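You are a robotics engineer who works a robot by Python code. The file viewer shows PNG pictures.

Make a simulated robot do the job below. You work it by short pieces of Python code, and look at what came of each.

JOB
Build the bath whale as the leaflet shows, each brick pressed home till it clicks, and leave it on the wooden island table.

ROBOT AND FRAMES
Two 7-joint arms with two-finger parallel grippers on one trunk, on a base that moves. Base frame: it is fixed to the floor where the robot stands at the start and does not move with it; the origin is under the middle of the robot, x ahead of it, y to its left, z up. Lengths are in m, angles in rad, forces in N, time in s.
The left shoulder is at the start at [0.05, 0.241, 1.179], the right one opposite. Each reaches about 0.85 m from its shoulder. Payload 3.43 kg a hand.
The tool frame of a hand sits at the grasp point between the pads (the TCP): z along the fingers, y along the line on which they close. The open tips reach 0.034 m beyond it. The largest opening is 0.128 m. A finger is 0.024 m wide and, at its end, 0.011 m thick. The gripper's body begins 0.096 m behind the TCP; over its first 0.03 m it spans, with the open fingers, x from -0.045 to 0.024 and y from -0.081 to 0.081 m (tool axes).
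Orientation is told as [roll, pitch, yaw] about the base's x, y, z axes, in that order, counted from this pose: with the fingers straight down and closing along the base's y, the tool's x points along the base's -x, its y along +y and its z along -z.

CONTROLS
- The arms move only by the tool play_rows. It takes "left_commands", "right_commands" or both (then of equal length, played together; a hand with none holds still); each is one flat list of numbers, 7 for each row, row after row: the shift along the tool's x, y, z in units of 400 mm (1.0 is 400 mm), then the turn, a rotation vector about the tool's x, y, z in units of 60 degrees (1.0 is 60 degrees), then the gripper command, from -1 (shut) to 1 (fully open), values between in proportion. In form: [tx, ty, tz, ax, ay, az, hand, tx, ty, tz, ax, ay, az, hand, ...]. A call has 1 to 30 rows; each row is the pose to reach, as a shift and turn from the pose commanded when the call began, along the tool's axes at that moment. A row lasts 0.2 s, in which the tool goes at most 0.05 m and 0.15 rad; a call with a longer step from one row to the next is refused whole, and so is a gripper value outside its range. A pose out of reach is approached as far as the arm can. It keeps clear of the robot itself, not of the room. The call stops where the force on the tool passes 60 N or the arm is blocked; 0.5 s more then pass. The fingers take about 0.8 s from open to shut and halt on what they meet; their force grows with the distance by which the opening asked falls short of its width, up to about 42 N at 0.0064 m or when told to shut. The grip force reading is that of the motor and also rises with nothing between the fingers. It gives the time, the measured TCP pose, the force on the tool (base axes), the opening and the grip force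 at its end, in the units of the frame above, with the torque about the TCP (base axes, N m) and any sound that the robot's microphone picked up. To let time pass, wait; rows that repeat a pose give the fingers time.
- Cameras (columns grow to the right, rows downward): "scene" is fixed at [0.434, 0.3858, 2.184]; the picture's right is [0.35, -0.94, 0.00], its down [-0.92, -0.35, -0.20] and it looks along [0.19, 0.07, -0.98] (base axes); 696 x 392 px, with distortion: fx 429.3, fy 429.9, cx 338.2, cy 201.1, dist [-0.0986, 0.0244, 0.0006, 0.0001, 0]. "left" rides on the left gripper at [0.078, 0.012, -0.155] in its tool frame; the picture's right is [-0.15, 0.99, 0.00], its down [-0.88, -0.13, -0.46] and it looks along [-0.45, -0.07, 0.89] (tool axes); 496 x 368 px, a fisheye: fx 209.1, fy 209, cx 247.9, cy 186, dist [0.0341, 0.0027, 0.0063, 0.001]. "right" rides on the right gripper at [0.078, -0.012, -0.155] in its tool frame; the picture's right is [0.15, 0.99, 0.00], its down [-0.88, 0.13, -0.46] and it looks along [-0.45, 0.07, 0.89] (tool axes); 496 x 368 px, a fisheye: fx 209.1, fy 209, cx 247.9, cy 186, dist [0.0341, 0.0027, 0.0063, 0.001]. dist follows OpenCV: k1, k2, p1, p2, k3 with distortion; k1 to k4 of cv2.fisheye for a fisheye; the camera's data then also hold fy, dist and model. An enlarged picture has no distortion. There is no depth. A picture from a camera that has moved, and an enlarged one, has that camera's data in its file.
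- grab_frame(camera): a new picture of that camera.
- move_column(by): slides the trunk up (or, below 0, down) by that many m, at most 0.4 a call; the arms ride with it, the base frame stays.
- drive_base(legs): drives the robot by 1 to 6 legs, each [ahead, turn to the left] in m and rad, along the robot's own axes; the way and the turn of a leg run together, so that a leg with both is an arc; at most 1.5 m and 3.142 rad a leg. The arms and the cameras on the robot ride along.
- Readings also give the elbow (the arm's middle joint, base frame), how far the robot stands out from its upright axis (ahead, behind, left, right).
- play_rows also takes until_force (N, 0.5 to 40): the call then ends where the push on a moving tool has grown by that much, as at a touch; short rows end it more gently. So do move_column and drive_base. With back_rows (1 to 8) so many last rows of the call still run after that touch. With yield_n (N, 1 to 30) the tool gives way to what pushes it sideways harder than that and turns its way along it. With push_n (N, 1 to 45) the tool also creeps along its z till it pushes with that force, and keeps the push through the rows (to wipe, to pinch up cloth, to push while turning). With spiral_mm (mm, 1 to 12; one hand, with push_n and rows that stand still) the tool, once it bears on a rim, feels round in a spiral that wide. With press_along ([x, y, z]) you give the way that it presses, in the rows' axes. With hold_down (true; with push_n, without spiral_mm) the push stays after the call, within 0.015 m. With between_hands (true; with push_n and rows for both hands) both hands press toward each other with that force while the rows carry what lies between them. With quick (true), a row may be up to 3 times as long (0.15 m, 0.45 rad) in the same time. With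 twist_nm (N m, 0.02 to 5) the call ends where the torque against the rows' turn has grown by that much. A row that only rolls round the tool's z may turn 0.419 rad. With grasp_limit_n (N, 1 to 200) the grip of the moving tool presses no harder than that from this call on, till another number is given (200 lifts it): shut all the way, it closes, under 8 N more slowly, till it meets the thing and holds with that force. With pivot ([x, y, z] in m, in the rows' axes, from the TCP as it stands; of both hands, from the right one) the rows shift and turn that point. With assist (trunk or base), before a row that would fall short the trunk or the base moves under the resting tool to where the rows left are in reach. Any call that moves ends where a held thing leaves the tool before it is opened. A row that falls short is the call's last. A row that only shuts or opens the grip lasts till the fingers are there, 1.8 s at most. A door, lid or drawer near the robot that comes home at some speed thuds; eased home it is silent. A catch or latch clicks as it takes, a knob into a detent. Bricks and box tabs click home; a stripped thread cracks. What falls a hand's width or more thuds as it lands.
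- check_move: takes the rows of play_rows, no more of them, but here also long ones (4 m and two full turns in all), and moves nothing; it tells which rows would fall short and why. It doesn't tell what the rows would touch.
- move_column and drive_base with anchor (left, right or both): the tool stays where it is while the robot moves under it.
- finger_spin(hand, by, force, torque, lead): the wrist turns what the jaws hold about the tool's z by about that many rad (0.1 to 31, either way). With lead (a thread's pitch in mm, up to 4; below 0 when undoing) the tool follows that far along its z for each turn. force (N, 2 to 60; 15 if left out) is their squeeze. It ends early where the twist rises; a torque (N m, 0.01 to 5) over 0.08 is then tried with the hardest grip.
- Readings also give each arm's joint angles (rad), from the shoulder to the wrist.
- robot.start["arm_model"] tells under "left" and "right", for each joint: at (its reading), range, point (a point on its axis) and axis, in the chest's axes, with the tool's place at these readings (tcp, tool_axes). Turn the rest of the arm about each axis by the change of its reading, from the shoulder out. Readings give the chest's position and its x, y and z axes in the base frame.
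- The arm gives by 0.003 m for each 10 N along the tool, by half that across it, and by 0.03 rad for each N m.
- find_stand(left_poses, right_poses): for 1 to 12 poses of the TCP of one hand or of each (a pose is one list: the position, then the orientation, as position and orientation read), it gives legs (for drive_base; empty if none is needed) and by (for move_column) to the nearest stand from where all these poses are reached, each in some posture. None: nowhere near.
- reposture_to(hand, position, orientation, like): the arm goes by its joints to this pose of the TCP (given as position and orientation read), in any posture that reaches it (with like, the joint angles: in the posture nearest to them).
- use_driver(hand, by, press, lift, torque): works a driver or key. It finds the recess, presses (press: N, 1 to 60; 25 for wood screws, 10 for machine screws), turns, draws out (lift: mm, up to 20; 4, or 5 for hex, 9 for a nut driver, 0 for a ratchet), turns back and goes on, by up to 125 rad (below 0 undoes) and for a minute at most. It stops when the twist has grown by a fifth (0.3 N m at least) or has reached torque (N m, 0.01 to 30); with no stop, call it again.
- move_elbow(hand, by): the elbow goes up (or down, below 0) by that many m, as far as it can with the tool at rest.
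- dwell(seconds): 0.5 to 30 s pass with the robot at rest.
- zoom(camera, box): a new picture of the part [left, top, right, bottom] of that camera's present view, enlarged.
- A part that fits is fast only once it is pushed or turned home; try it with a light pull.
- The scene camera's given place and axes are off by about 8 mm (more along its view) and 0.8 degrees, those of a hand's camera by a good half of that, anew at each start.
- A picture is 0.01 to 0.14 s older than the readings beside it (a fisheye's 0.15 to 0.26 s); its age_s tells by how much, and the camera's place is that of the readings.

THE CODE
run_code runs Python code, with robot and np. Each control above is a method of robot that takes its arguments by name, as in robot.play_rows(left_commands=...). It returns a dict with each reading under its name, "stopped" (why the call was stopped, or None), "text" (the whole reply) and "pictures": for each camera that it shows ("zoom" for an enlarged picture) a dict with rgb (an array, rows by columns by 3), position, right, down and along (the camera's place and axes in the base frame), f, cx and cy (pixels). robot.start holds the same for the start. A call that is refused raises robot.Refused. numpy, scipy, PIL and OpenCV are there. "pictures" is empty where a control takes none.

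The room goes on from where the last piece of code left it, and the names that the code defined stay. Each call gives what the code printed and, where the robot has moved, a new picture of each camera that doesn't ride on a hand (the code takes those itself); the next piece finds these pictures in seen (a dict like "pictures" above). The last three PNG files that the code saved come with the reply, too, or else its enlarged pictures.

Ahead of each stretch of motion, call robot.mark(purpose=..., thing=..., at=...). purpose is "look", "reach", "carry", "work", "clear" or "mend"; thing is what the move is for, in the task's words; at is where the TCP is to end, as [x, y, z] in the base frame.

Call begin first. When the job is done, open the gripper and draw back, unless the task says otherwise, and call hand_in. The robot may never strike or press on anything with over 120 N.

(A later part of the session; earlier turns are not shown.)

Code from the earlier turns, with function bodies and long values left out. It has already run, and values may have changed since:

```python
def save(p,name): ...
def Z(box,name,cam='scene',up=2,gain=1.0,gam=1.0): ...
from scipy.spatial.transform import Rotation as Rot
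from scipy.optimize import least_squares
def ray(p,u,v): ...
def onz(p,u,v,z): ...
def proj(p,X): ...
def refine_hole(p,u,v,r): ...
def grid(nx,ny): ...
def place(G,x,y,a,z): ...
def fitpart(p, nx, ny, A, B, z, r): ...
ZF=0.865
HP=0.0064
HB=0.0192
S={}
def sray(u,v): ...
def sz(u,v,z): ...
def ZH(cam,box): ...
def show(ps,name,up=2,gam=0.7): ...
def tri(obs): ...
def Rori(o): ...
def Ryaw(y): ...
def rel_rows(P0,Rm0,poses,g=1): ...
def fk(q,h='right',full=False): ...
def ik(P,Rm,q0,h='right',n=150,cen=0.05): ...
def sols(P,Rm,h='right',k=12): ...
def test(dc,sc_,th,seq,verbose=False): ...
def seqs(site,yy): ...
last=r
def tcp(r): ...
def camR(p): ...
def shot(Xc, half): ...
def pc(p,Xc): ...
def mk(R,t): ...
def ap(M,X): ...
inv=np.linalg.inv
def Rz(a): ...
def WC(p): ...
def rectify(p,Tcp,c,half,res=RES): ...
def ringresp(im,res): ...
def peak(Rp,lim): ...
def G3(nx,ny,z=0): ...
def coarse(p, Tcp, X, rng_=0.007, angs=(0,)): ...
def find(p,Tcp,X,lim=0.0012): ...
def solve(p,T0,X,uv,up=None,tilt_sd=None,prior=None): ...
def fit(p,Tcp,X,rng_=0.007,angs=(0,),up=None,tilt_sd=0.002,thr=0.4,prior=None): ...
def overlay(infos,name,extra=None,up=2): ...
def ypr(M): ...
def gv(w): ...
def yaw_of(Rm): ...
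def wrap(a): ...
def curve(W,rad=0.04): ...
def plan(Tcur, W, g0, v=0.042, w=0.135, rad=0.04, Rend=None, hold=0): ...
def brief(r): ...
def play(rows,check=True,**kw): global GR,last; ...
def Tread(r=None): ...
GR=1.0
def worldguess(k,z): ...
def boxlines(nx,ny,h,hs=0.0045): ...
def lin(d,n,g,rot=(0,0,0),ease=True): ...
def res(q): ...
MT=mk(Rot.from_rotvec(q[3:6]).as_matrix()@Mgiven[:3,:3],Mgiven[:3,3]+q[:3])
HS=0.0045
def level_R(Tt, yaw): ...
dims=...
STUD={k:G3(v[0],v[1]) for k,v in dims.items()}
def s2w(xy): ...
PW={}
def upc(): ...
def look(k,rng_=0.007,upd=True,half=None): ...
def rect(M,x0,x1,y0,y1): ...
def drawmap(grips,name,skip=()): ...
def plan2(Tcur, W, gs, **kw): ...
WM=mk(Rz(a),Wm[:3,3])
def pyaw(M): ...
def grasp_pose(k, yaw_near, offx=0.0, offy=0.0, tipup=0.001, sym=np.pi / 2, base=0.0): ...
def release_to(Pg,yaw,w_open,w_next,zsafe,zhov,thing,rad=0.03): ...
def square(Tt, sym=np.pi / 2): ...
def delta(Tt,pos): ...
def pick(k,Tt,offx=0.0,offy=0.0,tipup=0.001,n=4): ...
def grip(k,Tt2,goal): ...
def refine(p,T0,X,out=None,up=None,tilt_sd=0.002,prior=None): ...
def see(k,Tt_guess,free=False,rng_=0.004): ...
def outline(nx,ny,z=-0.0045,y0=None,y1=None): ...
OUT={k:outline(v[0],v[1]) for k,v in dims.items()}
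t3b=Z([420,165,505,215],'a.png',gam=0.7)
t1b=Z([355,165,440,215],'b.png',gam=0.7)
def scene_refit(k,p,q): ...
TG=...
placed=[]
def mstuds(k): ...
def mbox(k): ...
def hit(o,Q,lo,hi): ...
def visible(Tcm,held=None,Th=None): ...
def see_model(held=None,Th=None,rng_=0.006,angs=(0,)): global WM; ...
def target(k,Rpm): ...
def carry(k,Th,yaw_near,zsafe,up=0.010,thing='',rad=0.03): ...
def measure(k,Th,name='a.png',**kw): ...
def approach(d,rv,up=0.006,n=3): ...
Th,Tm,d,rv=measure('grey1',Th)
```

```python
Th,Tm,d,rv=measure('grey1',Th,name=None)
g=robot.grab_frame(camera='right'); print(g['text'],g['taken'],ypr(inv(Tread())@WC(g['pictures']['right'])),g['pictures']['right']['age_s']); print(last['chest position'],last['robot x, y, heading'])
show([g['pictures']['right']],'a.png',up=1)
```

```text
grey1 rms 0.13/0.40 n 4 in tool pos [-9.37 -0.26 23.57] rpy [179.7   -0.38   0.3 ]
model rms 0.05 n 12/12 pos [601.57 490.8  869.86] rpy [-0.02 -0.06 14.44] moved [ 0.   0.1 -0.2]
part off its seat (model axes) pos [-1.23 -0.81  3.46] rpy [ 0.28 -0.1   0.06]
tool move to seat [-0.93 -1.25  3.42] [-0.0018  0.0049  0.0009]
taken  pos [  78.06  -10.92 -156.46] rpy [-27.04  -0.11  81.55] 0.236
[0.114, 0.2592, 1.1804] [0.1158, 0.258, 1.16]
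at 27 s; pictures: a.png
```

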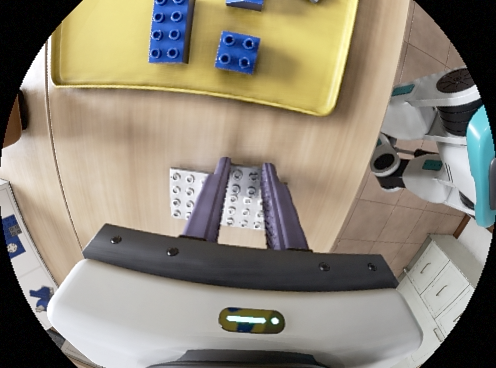

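```python
robot.mark(purpose='work',thing='first grey 2x2 plate',at=[float(x) for x in ap(Tread(),d)[0]])
r=play(lin([d[0]*0.8,d[1]*0.8,0.0003],2,-1),check=False)
Th,Tm,d,rv=measure('grey1',Th)
```

```text
clock 27.5 | position [0.596, 0.4469, 0.9047] | orientation [-0.01, 0.004, 1.829] | ft_force [0.3, -1.2, 4.1] | torque [0.01, 0.01, -0.01] | grip_width 0.0309 | gripper_force 42.1 | stopped: None
   > right joints allow a turn about the tool's z of: [2.967, -2.967]
grey1 rms 0.14/0.40 n 4 in tool pos [-9.44 -0.26 23.7 ] rpy [179.69  -0.52   0.31]
model rms 0.07 n 12/12 pos [602.62 492.36 871.15] rpy [-0.05 -0.15 14.52] moved [1.1 1.6 1.3]
part off its seat (model axes) pos [-1.34 -1.02  3.43] rpy [ 0.35 -0.12 -0.03]
tool move to seat [-1.17 -1.37  3.38] [-0.002   0.0061 -0.0006]
at 28 s; pictures: scene, a.png
```

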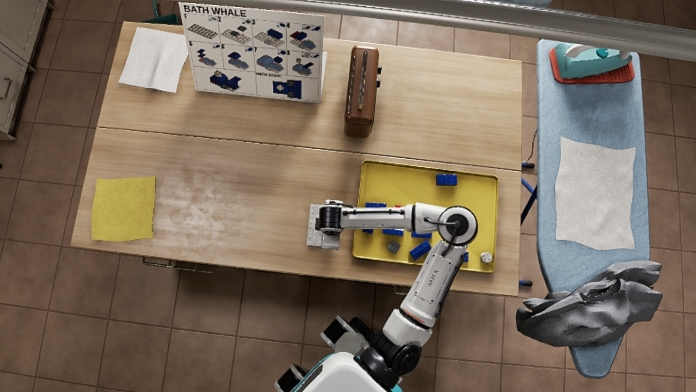

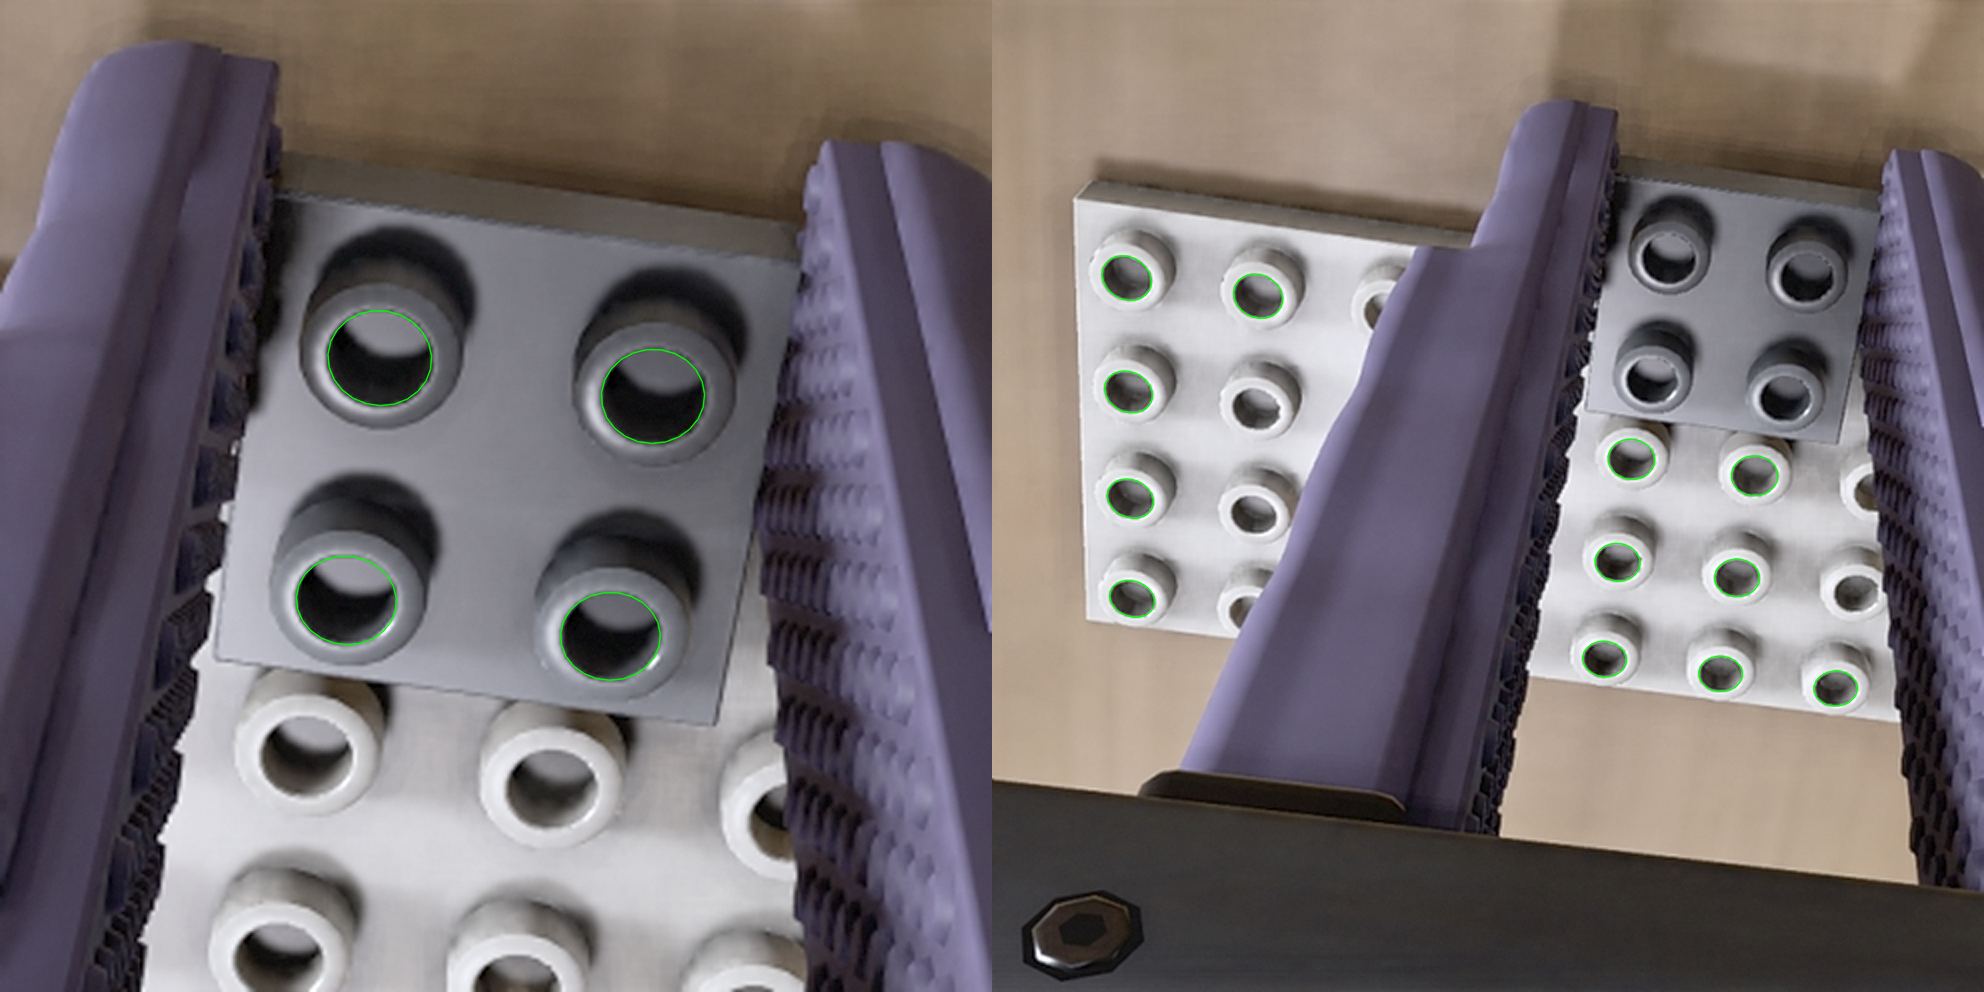

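```python
robot.mark(purpose='mend',thing='first grey 2x2 plate',at=[float(x) for x in ap(Tread(),d+[0,0,-0.007])[0]])
def row(d,g=-1,rot=(0,0,0)): return [float(x) for x in [*(np.array(d)/0.4),*(np.array(rot)/(np.pi/3)),g]]
dl=np.array([d[0],d[1],-0.0042])
r=play(row([0,0,-0.003])+row(dl,rot=rv)*3,check=False)
Th,Tm,d,rv=measure('grey1',Th,name=None)
r=robot.dwell(seconds=0.5); last=r; brief(r)
Th,Tm,d,rv=measure('grey1',Th)
```

```text
clock 28.4 | position [0.5972, 0.4486, 0.9072] | orientation [-0.01, 0.011, 1.827] | ft_force [-0.5, -0.1, 0.0] | torque [0.02, 0.02, -0.01] | grip_width 0.0309 | gripper_force 42.5 | stopped: None
   > right joints allow a turn about the tool's z of: [2.967, -2.967]
grey1 rms 0.16/0.38 n 4 in tool pos [-9.33 -0.26 23.5 ] rpy [179.42  -0.41   0.22]
model rms 0.07 n 9/9 pos [602.31 491.79 870.29] rpy [ 0.05 -0.12 14.43] moved [-0.3 -0.6 -0.9]
part off its seat (model axes) pos [0.77 0.53 6.98] rpy [-0.26  0.13  0.03]
tool move to seat [0.56 0.88 7.02] [ 0.0023 -0.0046  0.0005]
clock 28.9 | position [0.597, 0.4485, 0.9071] | orientation [-0.01, 0.011, 1.829] | ft_force [0.0, -0.4, -0.1] | torque [-0.01, 0.01, 0.0] | grip_width 0.0309 | gripper_force 42.1 | stopped: None
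grey1 rms 0.16/0.42 n 4 in tool pos [-9.37 -0.25 23.57] rpy [179.51  -0.48   0.25]
model rms 0.06 n 9/9 pos [602.25 492.08 870.23] rpy [ 0.02 -0.16 14.53] moved [-0.1  0.3 -0.1]
part off its seat (model axes) pos [0.47 0.24 6.85] rpy [-0.17  0.07  0.02]
tool move to seat [0.23 0.55 6.88] [ 0.0012 -0.0029  0.0003]
at 29 s; pictures: scene, a.png
```

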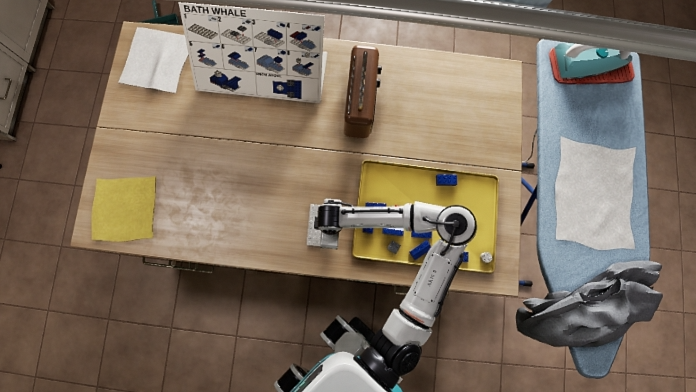

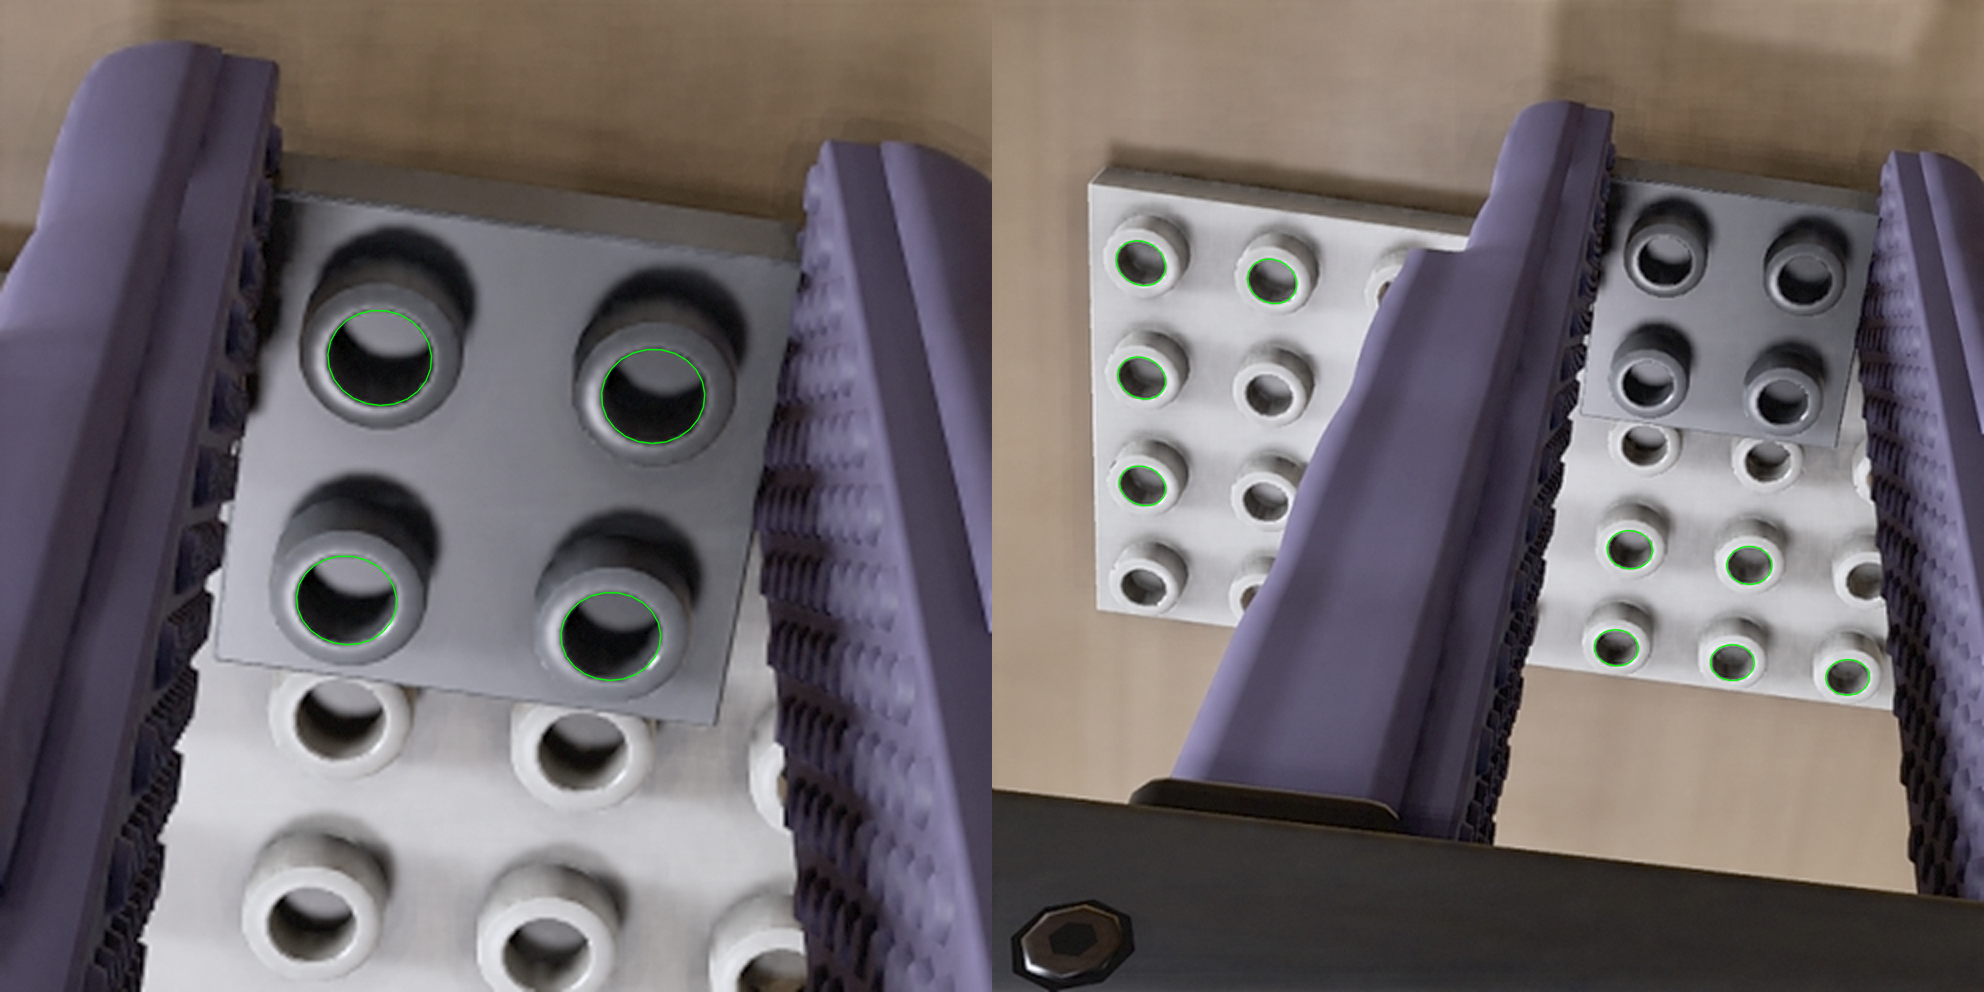

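```python
robot.mark(purpose='work',thing='first grey 2x2 plate',at=[float(x) for x in ap(Tread(),d)[0]])
lat=np.array([0.0001,0.0003,0])
rows=sum([row(lat+[0,0,z]) for z in np.arange(1,9)*0.0013],[])
r=play(rows,check=False,until_force=6.0)
Th,Tm,d,rv=measure('grey1',Th)
```

```text
clock 30.9 | position [0.5963, 0.4488, 0.9029] | orientation [-0.01, 0.014, 1.829] | ft_force [0.4, -1.4, -0.3] | torque [-0.03, -0.02, 0.01] | grip_width 0.0309 | gripper_force 42.0 | stopped: stopped in row 7 (right hand): the force on the tool changed by as much as was asked; the commanded pose now lies on the row's line, as far along as the tool got
   > right joints allow a turn about the tool's z of: [2.967, -2.967]
   > stopped in row 7 (right hand): the force on the tool changed by as much as was asked; the commanded pose now lies on the row's line, as far along as the tool got
grey1 rms 0.18/0.38 n 4 in tool pos [-9.42 -0.26 23.68] rpy [179.71  -0.57   0.32]
model rms 0.06 n 11/11 pos [602.21 492.1  872.78] rpy [-0.2  -0.15 14.52] moved [-0.   0.   2.5]
part off its seat (model axes) pos [-0.11  0.63 -0.15] rpy [-0.03 -0.14 -0.04]
tool move to seat [ 0.65 -0.17 -0.13] [-0.0025 -0.0006 -0.0008]
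at 31 s; pictures: scene, a.png
```

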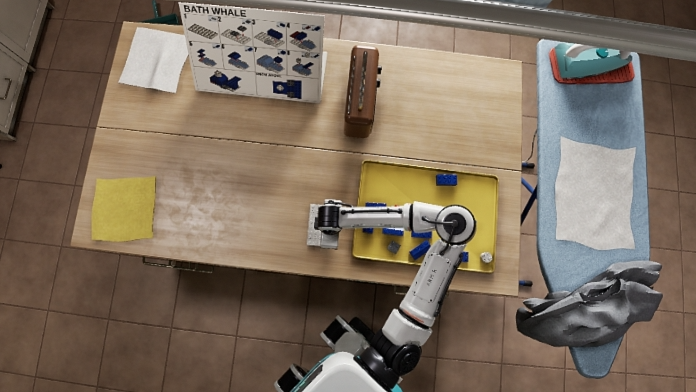

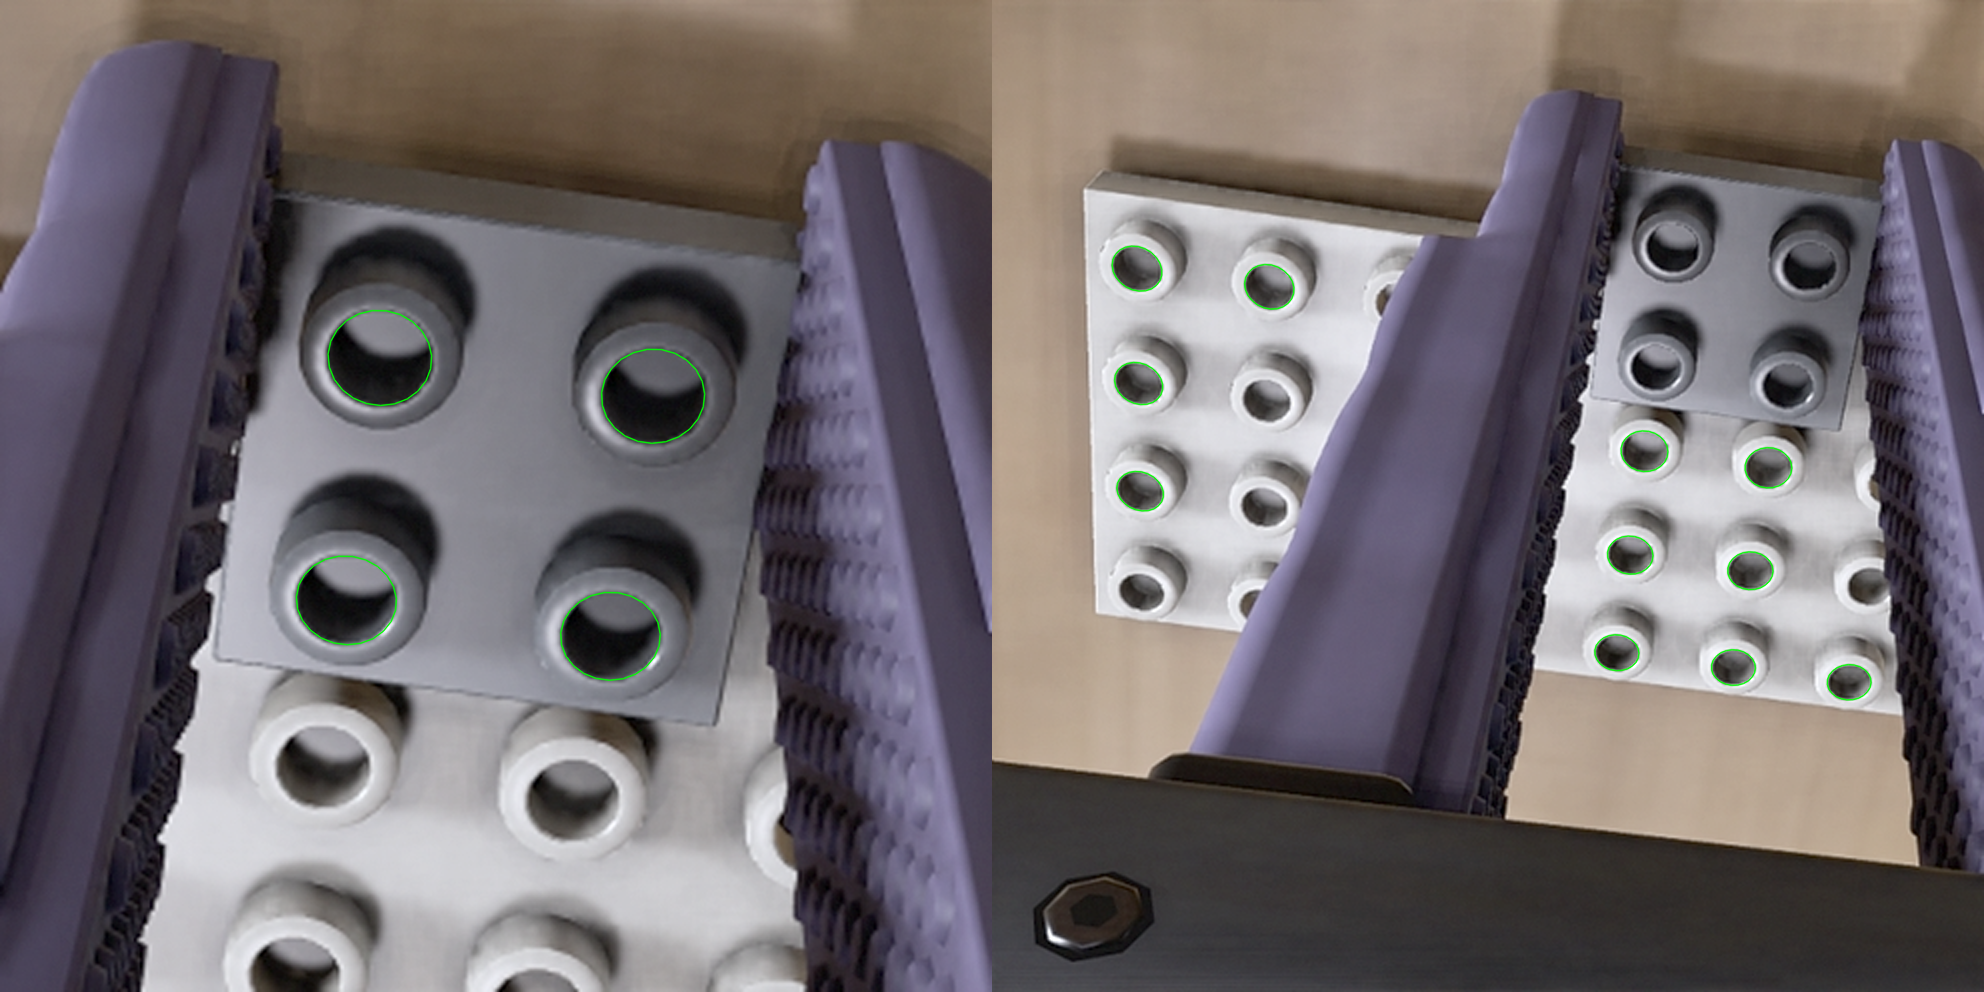

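```python
print(r['text']); print([k for k in r.keys() if not k.startswith(('left','right'))])
for k in('brickA','b22','slope1','grey2'):
    T_,I=look(k,upd=False); P=inv(Tm)@MT@T_; print('   floor over the base underside (mm)',((P[2,3]-HS-dims[k][2]+HS+HP)*1000).round(2),ypr(P))
sp=Z([295,190,350,255],'a.png',gam=0.7)
print(ypr(inv(Tread())@WC(I['p'])))
```

```text
clock: 30.9
left_position: [-0.0983, 0.7477, 1.0995]
left_orientation: [0.0, -0.001, 1.159]
left_ft_force: [0.4, 0.0, 0.9]
left_torque: [0.0, -0.03, 0.01]
left_grip_width: 0.1279
left_gripper_force: 0.0
left_joint angles: [-0.105, 2.091, 0.295, 1.934, 2.112, -1.536, 0.459]
left_elbow: [-0.3151, 0.5393, 1.3344]
right_position: [0.5963, 0.4488, 0.9029]
right_orientation: [-0.01, 0.014, 1.829]
right_ft_force: [0.4, -1.4, -0.3]
right_torque: [-0.03, -0.02, 0.01]
right_grip_width: 0.0309
right_gripper_force: 42.0
right_joint angles: [-0.833, 1.895, 0.572, 2.08, 1.618, -1.232, 0.045]
right_elbow: [0.658, 0.1785, 1.242]
right joints allow a turn about the tool's z of: [2.967, -2.967]
trunk travel left (down, up): [-0.352, 0.049]
robot x, y, heading: [0.1158, 0.258, 1.16]
stands out: [0.427, 0.28, 0.58, 0.602]
chest position: [0.114, 0.2592, 1.1803]
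chest axes: [[0.4013, 0.916, 0.0], [-0.916, 0.4013, 0.0], [0.0, 0.0, 1.0]]
stopped in row 7 (right hand): the force on the tool changed by as much as was asked; the commanded pose now lies on the row's line, as far along as the tool got
['stopped', 'text', 'clock', 'trunk travel left (down, up)', 'robot x, y, heading', 'stands out', 'chest position', 'chest axes', 'stopped in row 7 (right hand)', 'pictures']
brickA rms 0.12 n 8 world pos [708.97 343.87 888.8 ] rpy [  0.06  -0.05 -73.7 ] moved [-1.  -0.8  0.5]
   floor over the base underside (mm) 2.47 pos [  66.22 -170.32   15.27] rpy [ -0.08   0.15 -88.23]
b22 rms 0.04 n 4 world pos [644.68 346.6  888.56] rpy [  0.    -0.   -79.71] moved [-0.9 -0.3  0.3]
   floor over the base underside (mm) 2.46 pos [   4.67 -151.55   15.26] rpy [ -0.16   0.18 -94.24]
few studs [0.8 0.  0.  0. ]
slope1 rms 9.00 n 1 world pos [665.08 272.88 888.3 ] rpy [  0.     0.   -78.43] moved [-0.1  0.3 -0. ]
   floor over the base underside (mm) 1.93 pos [   5.93 -228.03   14.73] rpy [ -0.16   0.19 -92.95]
few studs [0.75 0.   0.   0.  ]
grey2 rms 9.00 n 1 world pos [614.55 251.78 875.5 ] rpy [   0.      0.   -101.14] moved [-0.6 -0.2 -0. ]
   floor over the base underside (mm) 2.05 pos [ -48.31 -235.74    2.05] rpy [  -0.22    0.11 -115.66]
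pos [  78.86  -11.5  -154.8 ] rpy [-27.12   0.04  81.61]
at 31 s; pictures: a.png
```

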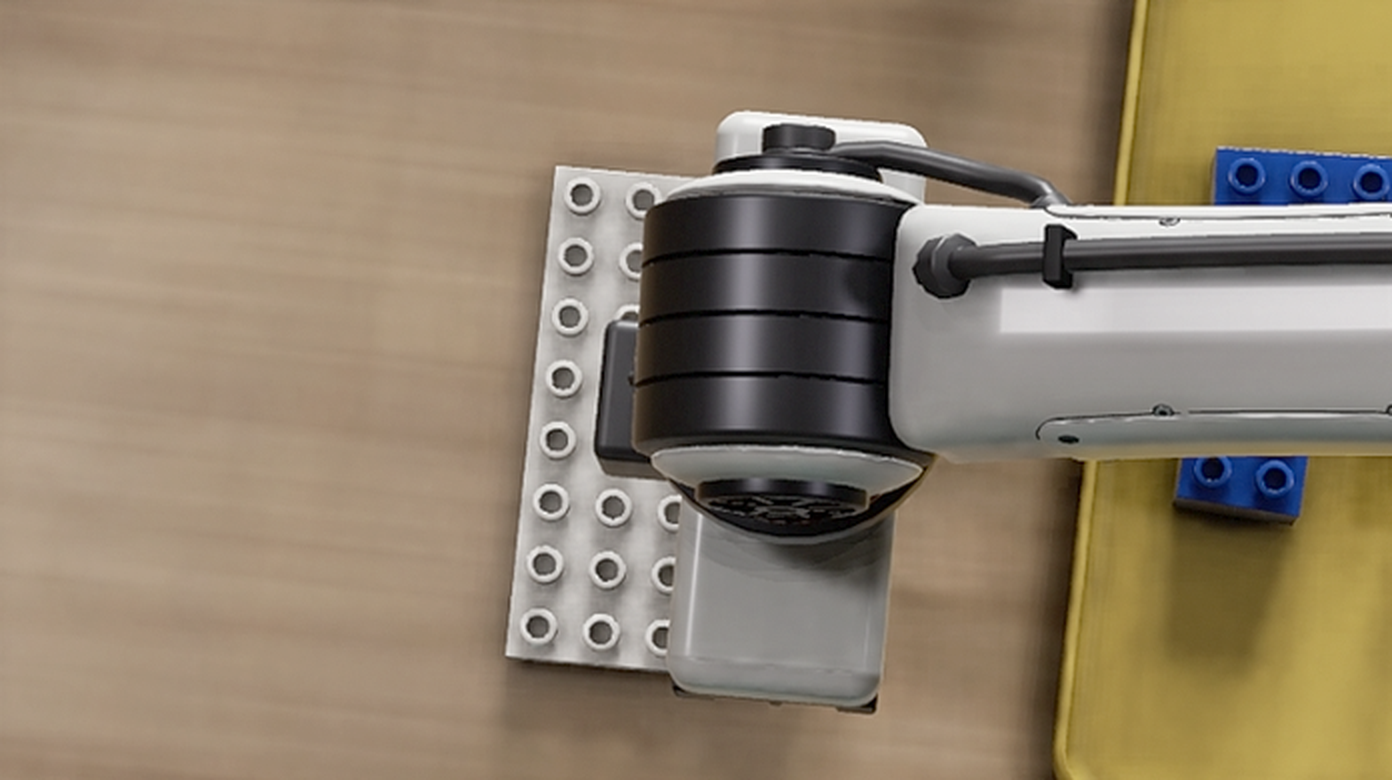

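```python
rows=sum([row([0,0,z]) for z in np.arange(1,8)*0.0016],[])
r=play(rows,check=False,until_force=20.0)
Th,Tm,d,rv=measure('grey1',Th)
```

```text
clock 33.2 | position [0.5963, 0.4497, 0.9003] | orientation [-0.008, 0.003, 1.83] | ft_force [0.5, -0.1, 2.8] | torque [0.0, 0.07, -0.01] | grip_width 0.0309 | gripper_force 41.8 | stopped: stopped in row 7 (right hand): the force on the tool changed by as much as was asked; the commanded pose now lies on the row's line, as far along as the tool got
   > right joints allow a turn about the tool's z of: [2.967, -2.967]
   > heard: click
   > stopped in row 7 (right hand): the force on the tool changed by as much as was asked; the commanded pose now lies on the row's line, as far along as the tool got
grey1 rms 0.15/0.35 n 4 in tool pos [-9.43 -0.25 23.68] rpy [179.65  -0.6    0.29]
model rms 0.06 n 11/11 pos [601.96 493.21 871.23] rpy [ 0.04 -0.11 14.57] moved [-0.2  1.1 -1.5]
part off its seat (model axes) pos [-0.02  0.67 -0.99] rpy [ 0.39 -0.   -0.  ]
tool move to seat [ 0.51 -0.02 -1.05] [-0.0001  0.0068 -0.0001]
at 33 s; pictures: scene, a.png
```

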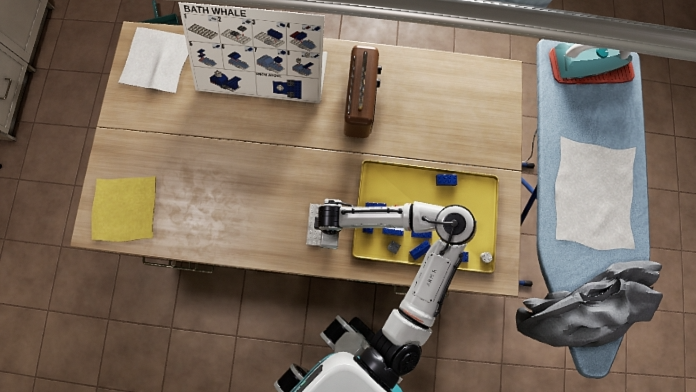

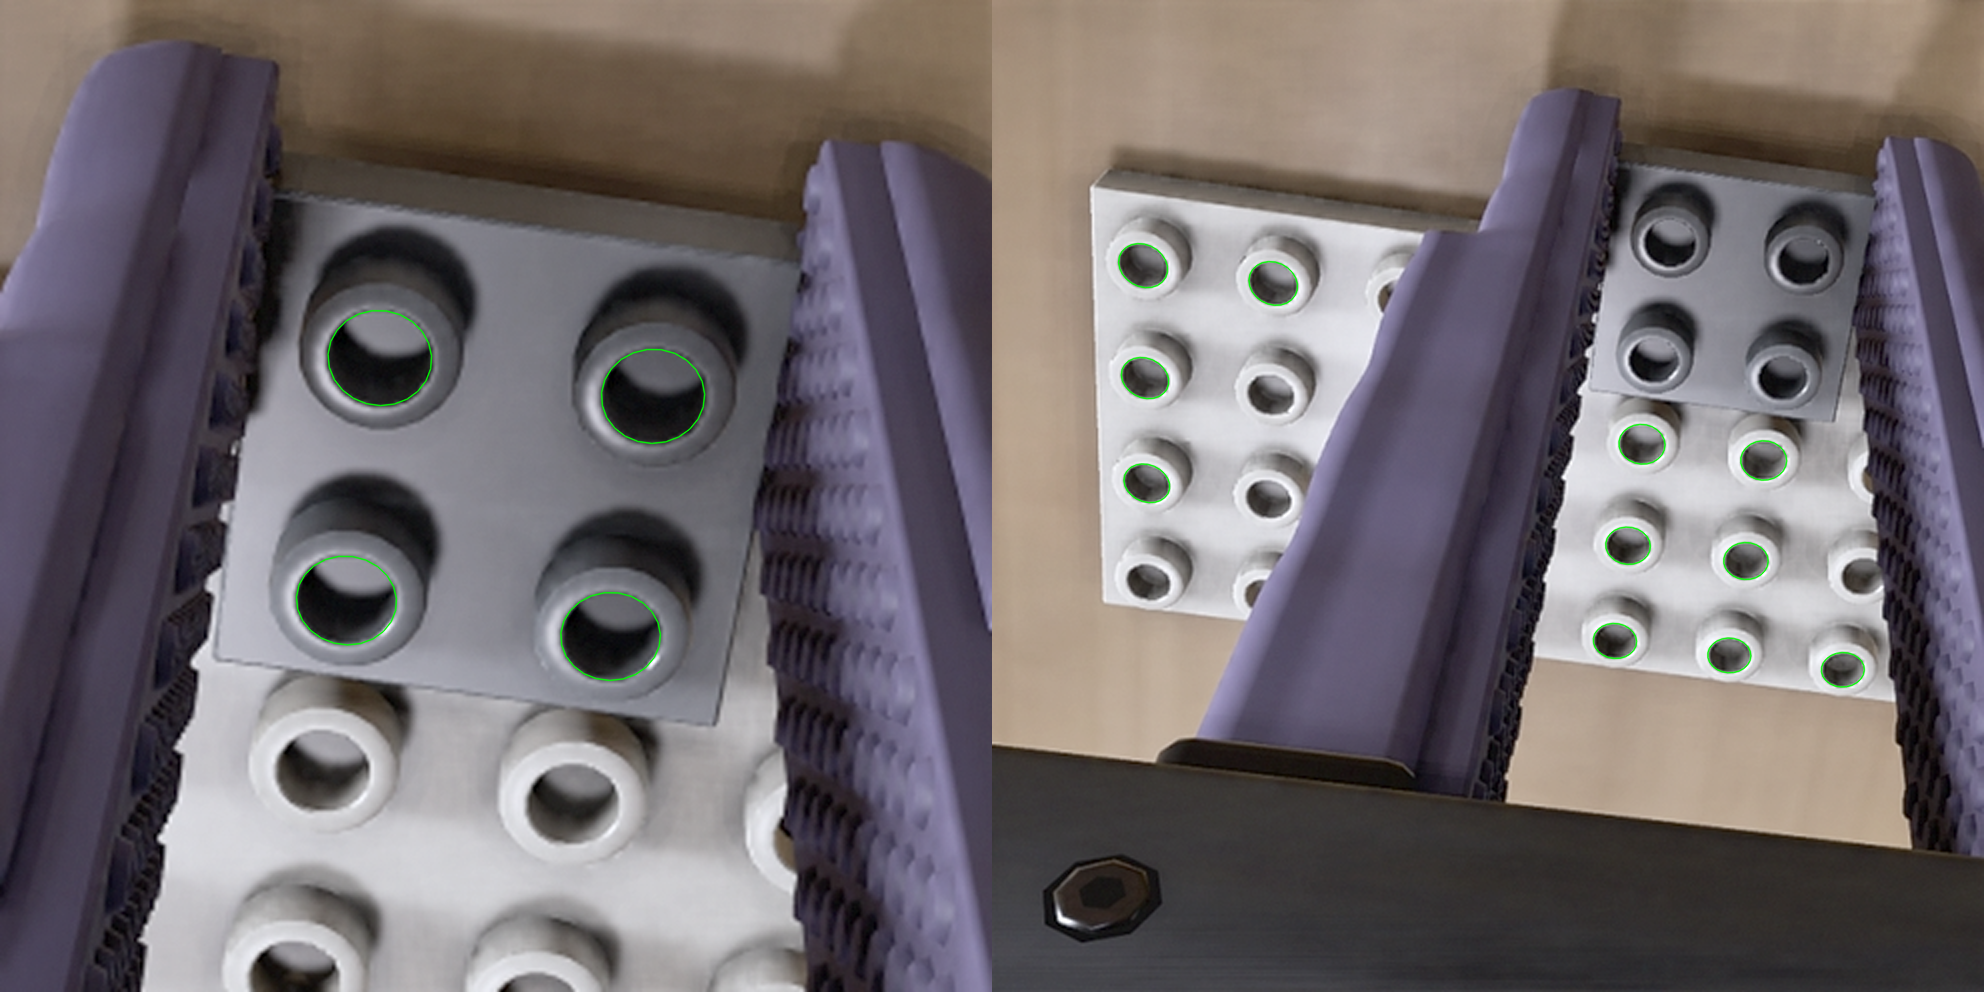

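```python
Tcg=inv(MT)@Th; Tcm=inv(MT)@Tm
def chan(p,c):
    q=dict(p); q['rgb']=np.repeat(p['rgb'][:,:,c:c+1],3,axis=2); return q
Xv=visible(Tcm,'grey1',Th)
pA=shot(Tcg[:3,3],0.028); pB=shot(Tcg[:3,3],0.045); pC=shot(Tcg[:3,3],0.085)
print(pA['f'],pB['f'],pC['f'])
for nm,p in(('A',pA),('B',pB),('C',pC)):
    for c in(None,0,1,2):
        q=p if c is None else chan(p,c)
        T_,I=fit(q,Tcg,STUD['grey1'],rng_=0,up=Tcm[:3,2],tilt_sd=0.001)
        T2_,e,nu=refine(q,T_,STUD['grey1'],None,up=Tcm[:3,2],tilt_sd=0.001)
        T3_,e,nu=refine(q,T_,STUD['grey1'],OUT['grey1'],up=Tcm[:3,2],tilt_sd=0.001)
        s='%s %s grey %s %s %s %s'%(nm,c,(MT@T_)[:3,3]*1000,(MT@T2_)[:3,3]*1000,(MT@T3_)[:3,3]*1000,nu*1000)
        if nm=='C':
            T4_,I=fit(q,Tcm,Xv,rng_=0); s+=' model %s'%((MT@T4_)[:3,3]*1000)
        print(s)
print(Tm[:3,3]*1000, ap(Tm,TG['grey1'][:3])*1000)
```

```text
1733.5 1078.7 527.0
A None grey [-9.1451 -0.2938 23.2915] [-9.2776 -0.2726 23.3916] [-9.3522 -0.2701 23.5048] [ 0.0938 -0.0997]
A 0 grey [-9.1468 -0.2937 23.2943] [-9.2687 -0.2733 23.3728] [-9.3475 -0.2693 23.4922] [ 0.0945 -0.1052]
A 1 grey [-9.1586 -0.2943 23.3174] [-9.2827 -0.2733 23.4027] [-9.3621 -0.2689 23.5233] [ 0.0944 -0.0996]
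A 2 grey [-9.1421 -0.2936 23.2867] [-9.2767 -0.2734 23.3897] [-9.3449 -0.2707 23.492 ] [ 0.0934 -0.1009]
B None grey [-9.0781 -0.2418 23.0392] [-9.0895 -0.2316 22.949 ] [-9.2747 -0.2337 23.2606] [ 0.0847 -0.0534]
B 0 grey [-9.0796 -0.242  23.038 ] [-9.0845 -0.2329 22.9372] [-9.2709 -0.232  23.242 ] [ 0.0854 -0.0669]
B 1 grey [-9.0764 -0.2434 23.0289] [-9.0922 -0.2329 22.9542] [-9.2693 -0.2346 23.2511] [ 0.0857 -0.0528]
B 2 grey [-9.0755 -0.2417 23.0354] [-9.0888 -0.232  22.9481] [-9.2761 -0.2366 23.2628] [ 0.0845 -0.0601]
C None grey [-8.859  -0.3799 22.7111] [-9.1748 -0.3542 23.3058] [-9.4106 -0.3416 23.7184] [ 0.0548 -0.0751] model [-40.7042 -16.5113  29.2217]
C 0 grey [-8.8639 -0.377  22.7237] [-9.1742 -0.3521 23.3055] [-9.4467 -0.3382 23.7763] [ 0.0565 -0.0638] model [-40.7039 -16.5089  29.2228]
C 1 grey [-8.8617 -0.3789 22.7181] [-9.1704 -0.3536 23.2955] [-9.4486 -0.3398 23.7822] [ 0.0569 -0.0598] model [-40.7034 -16.5106  29.2226]
C 2 grey [-8.8591 -0.3799 22.7112] [-9.1744 -0.354  23.3038] [-9.4214 -0.339  23.7456] [ 0.0561 -0.0689] model [-40.7038 -16.5108  29.2224]
[-40.694  -16.3916  29.079 ] [[-8.7508 -0.2713 22.6969]]
at 33 s; pictures: 140_zoom.png, 141_zoom.png, 142_zoom.png
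```

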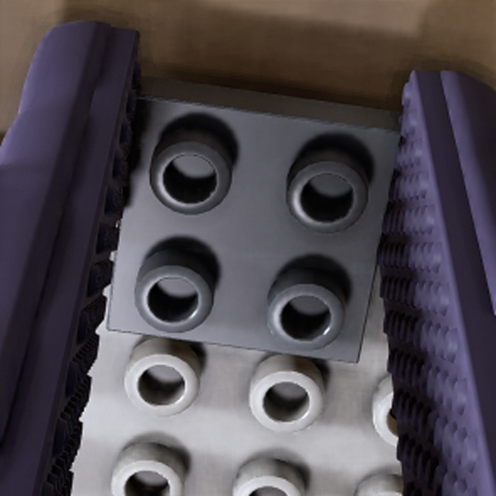

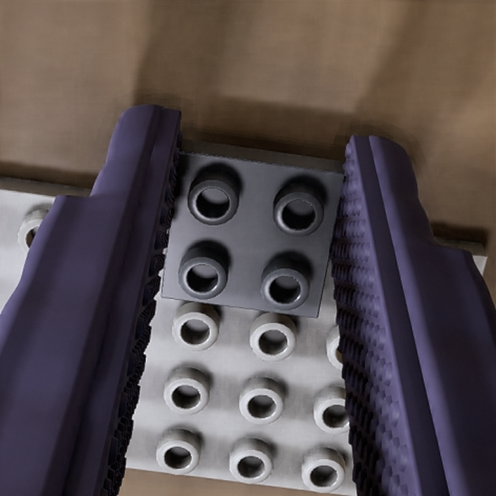

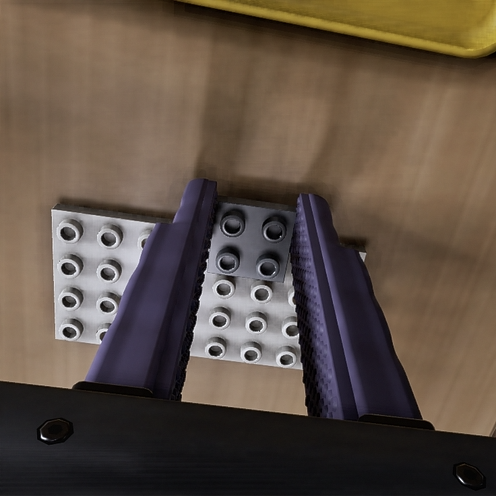

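```python
def see(k,Tt_guess,free=False,rng_=0.004,upv=None):
    Tc_=inv(MT)@Tt_guess; Ts=[]
    u=(Tc_[:3,2] if free else upc()) if upv is None else upv; sd=0.008 if free else 0.002
    for half in (max(0.043,dims[k][0]*0.008+0.012),0.062):
        p=shot(Tc_[:3,3],half); T_,I=fit(p,Tc_,STUD[k],rng_=rng_,up=u,tilt_sd=sd); Ts.append((T_,I))
    good=[t for t,I in Ts if I['rms']<0.6] or [Ts[0][0]]
    T_=mk(Rot.from_matrix([t[:3,:3] for t in good]).mean().as_matrix(),np.mean([t[:3,3] for t in good],0)); I=Ts[0][1]
    print(k,'rms %.2f n %d'%(I['rms'],I['ok'].sum()),'in tool',ypr(MT@T_),'dz %.2f'%(((MT@Ts[0][0])[2,3]-(MT@Ts[1][0])[2,3])*1000)); return MT@T_,I
def plan2(Tcur,W,gs,v=0.042,w=0.135,rad=0.04,Rend=None,k_=0.42,vmin=0.0012):
    P0=Tcur[:3,3];Rm0=Tcur[:3,:3]; y0=yaw_of(Rm0)
    C=curve([[*P0,y0,0]]+[[*x,i+1] for i,x in enumerate(W)],rad)
    ds=np.maximum(np.linalg.norm(np.diff(C[:,:3],axis=0),axis=1)/v,np.abs(np.diff(C[:,3]))/w)+1e-6
    s=np.r_[0,np.cumsum(ds)]; L=s[-1]; ss=[];x=0
    while x<L-1e-9:
        x=min(L,x+min(1,(len(ss)+0.7)/2.2,k_*(L-x)+vmin/v)); ss.append(x)
    e0=Rot.from_matrix(Ryaw(y0).T@Rm0).as_rotvec(); e1=np.zeros(3) if Rend is None else Rot.from_matrix(Ryaw(C[-1,3]).T@Rend).as_rotvec()
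    rows=[]
    for x in ss:
        c=[np.interp(x,s,C[:,k]) for k in range(5)]; f=x/L
        Rm=Ryaw(c[3])@Rot.from_rotvec(e0*(1-f)+e1*f).as_matrix()
        rows+=rel_rows(P0,Rm0,[(c[:3],Rm)],gs[int(np.clip(np.ceil(c[4]-1e-6)-1,0,len(W)-1))])
    return rows
placed.append('grey1'); PW.pop('grey1')
Pg,yg=grasp_pose('grey2',np.radians(169),offx=0.0103); print(Pg,np.degrees(yg))
r=release_to(Pg,yg,0.041,0.041,0.95,0.924,'second grey 2x2 plate'); print(r['right_joint angles'])
Tg,Ig=look('grey2',half=0.045); Tt,Ig=see('grey2',MT@Tg)
for k in('slope1','plate1','slope2','b22'):
    T_,I=look(k); print('   floor',((Tread()@MT@T_)[2,3]-HS-dims[k][2]).round(4))
print('   floor by grey2',((Tread()@Tt)[2,3]-HS-HP).round(4))
overlay([Ig],'a.png')
```

```text
[0.6051 0.254  0.8996] 168.85829037386412
16 rows
clock 37.1 | position [0.6044, 0.2531, 0.9238] | orientation [0.007, -0.005, 2.947] | ft_force [0.5, -0.2, -0.5] | torque [0.0, 0.01, 0.01] | grip_width 0.0405 | gripper_force 0.1 | stopped: None
   > right joints allow a turn about the tool's z of: [4.538, -1.396]
[-0.908, 0.887, 1.117, 2.41, 1.363, -1.932, -1.574]
grey2 rms 0.15 n 4 world pos [616.41 252.44 873.42] rpy [   0.01    0.02 -101.75] moved [ 1.2  0.5 -2.1]
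grey2 rms 0.12 n 4 in tool pos [12.18 -1.97 50.13] rpy [-179.71   -0.41   90.55] dz 0.06
slope1 rms 0.05 n 4 world pos [666.31 272.81 886.77] rpy [ -0.    -0.   -78.42] moved [ 1.2  0.2 -1.5]
   floor 0.8631
plate1 rms 0.05 n 8 world pos [688.4  185.3  873.54] rpy [ -0.     0.01 -73.97] moved [ 1.3 -0.1 -2. ]
   floor 0.8626
slope2 rms 0.01 n 4 world pos [634.93 172.43 886.25] rpy [ -0.    0.  142.8] moved [ 1.2  0.6 -2.1]
   floor 0.8625
b22 rms 0.13 n 4 world pos [646.43 346.89 886.94] rpy [  0.     0.04 -79.61] moved [ 0.9 -0.1 -1.4]
   floor 0.8632
   floor by grey2 0.8627
at 37 s; pictures: scene, a.png
```

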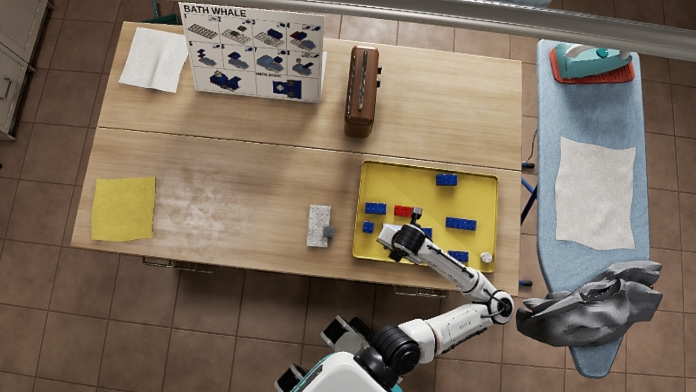

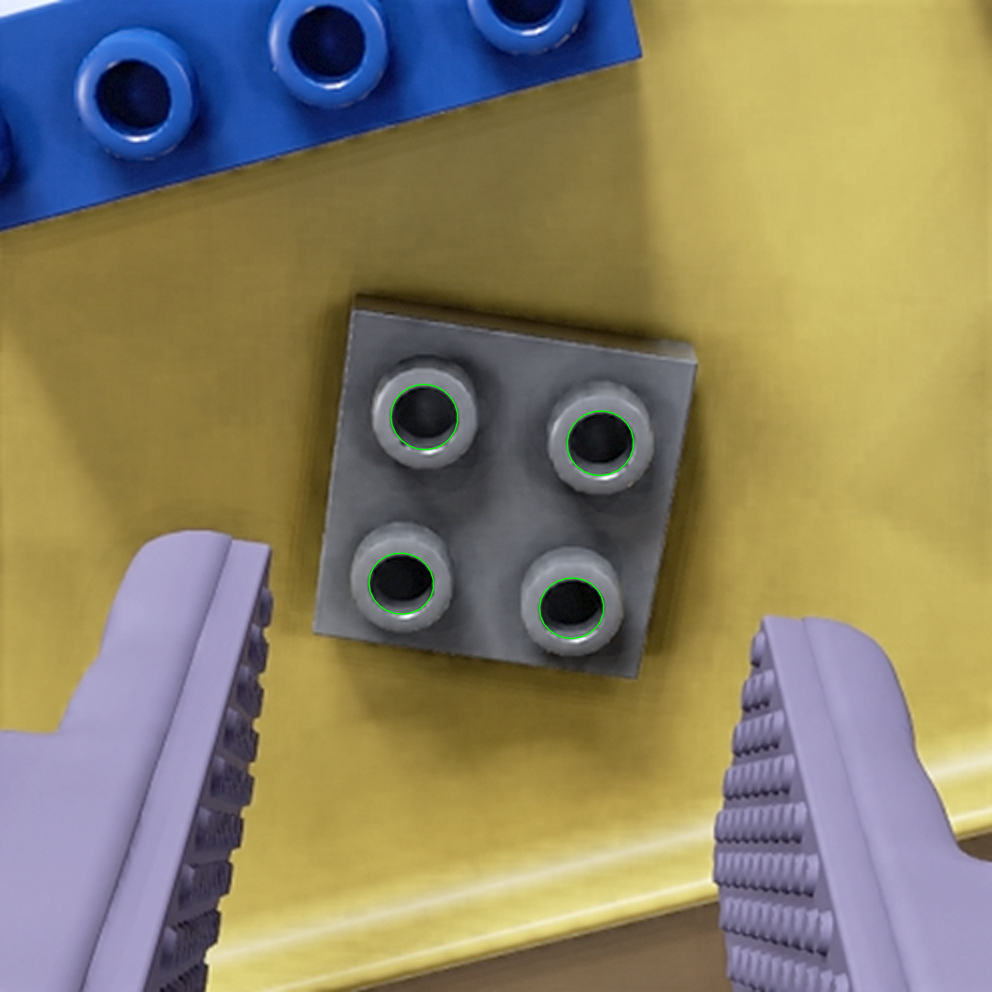

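```python
def eased(d,rv,g,prof):
    rows=[]; prof=np.array(prof); fl=np.minimum(1,np.arange(1,len(prof)+1)/2.0)
    for f,l in zip(prof,fl): rows+=row([d[0]*l,d[1]*l,d[2]*f],g,np.array(rv)*l)
    return rows
def pick(k,Tt,offx=0.0,offy=0.0,tipup=0.001):
    goal=np.array([offx,offy,0.034+tipup-HS-dims[k][2]])
    d,rv=delta(Tt,goal+[0,0,0.0003]); print('move',(d*1000).round(1),rv.round(4))
    play(eased(d,rv,GR,[0.25,0.55,0.78,0.91,0.97,1.0]))
    Tt2,I=see(k,mk(square(Tt),goal))
    return Tt2,I,goal
def grip(k,Tt2,goal,gain=0.6):
    goal=goal.copy(); goal[1]=0
    d,rv=delta(Tt2,goal); d=d*gain; rv=rv*gain; print('trim',(d*1000).round(1),rv.round(4))
    play(row(d,-1,rv)*3)
    return see(k,mk(Tt2[:3,:3],goal),free=True)
Tt2,Ia,goal=pick('grey2',Tt,offx=0.0102,tipup=0.0013)
overlay([Ia],'a.png')
```

```text
move [ 1.9 -1.9 25.5] [0.0072 0.005  0.0096]
clock 38.7 | position [0.6073, 0.2529, 0.8998] | orientation [0.003, 0.002, 2.935] | ft_force [0.0, 0.7, -0.8] | torque [0.0, -0.04, 0.01] | grip_width 0.0405 | gripper_force 0.1 | stopped: None
   > right joints allow a turn about the tool's z of: [4.538, -1.396]
grey2 rms 0.14 n 4 in tool pos [ 8.66 -0.65 25.52] rpy [179.88  -0.18  90.  ] dz -0.41
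at 39 s; pictures: scene, a.png
```

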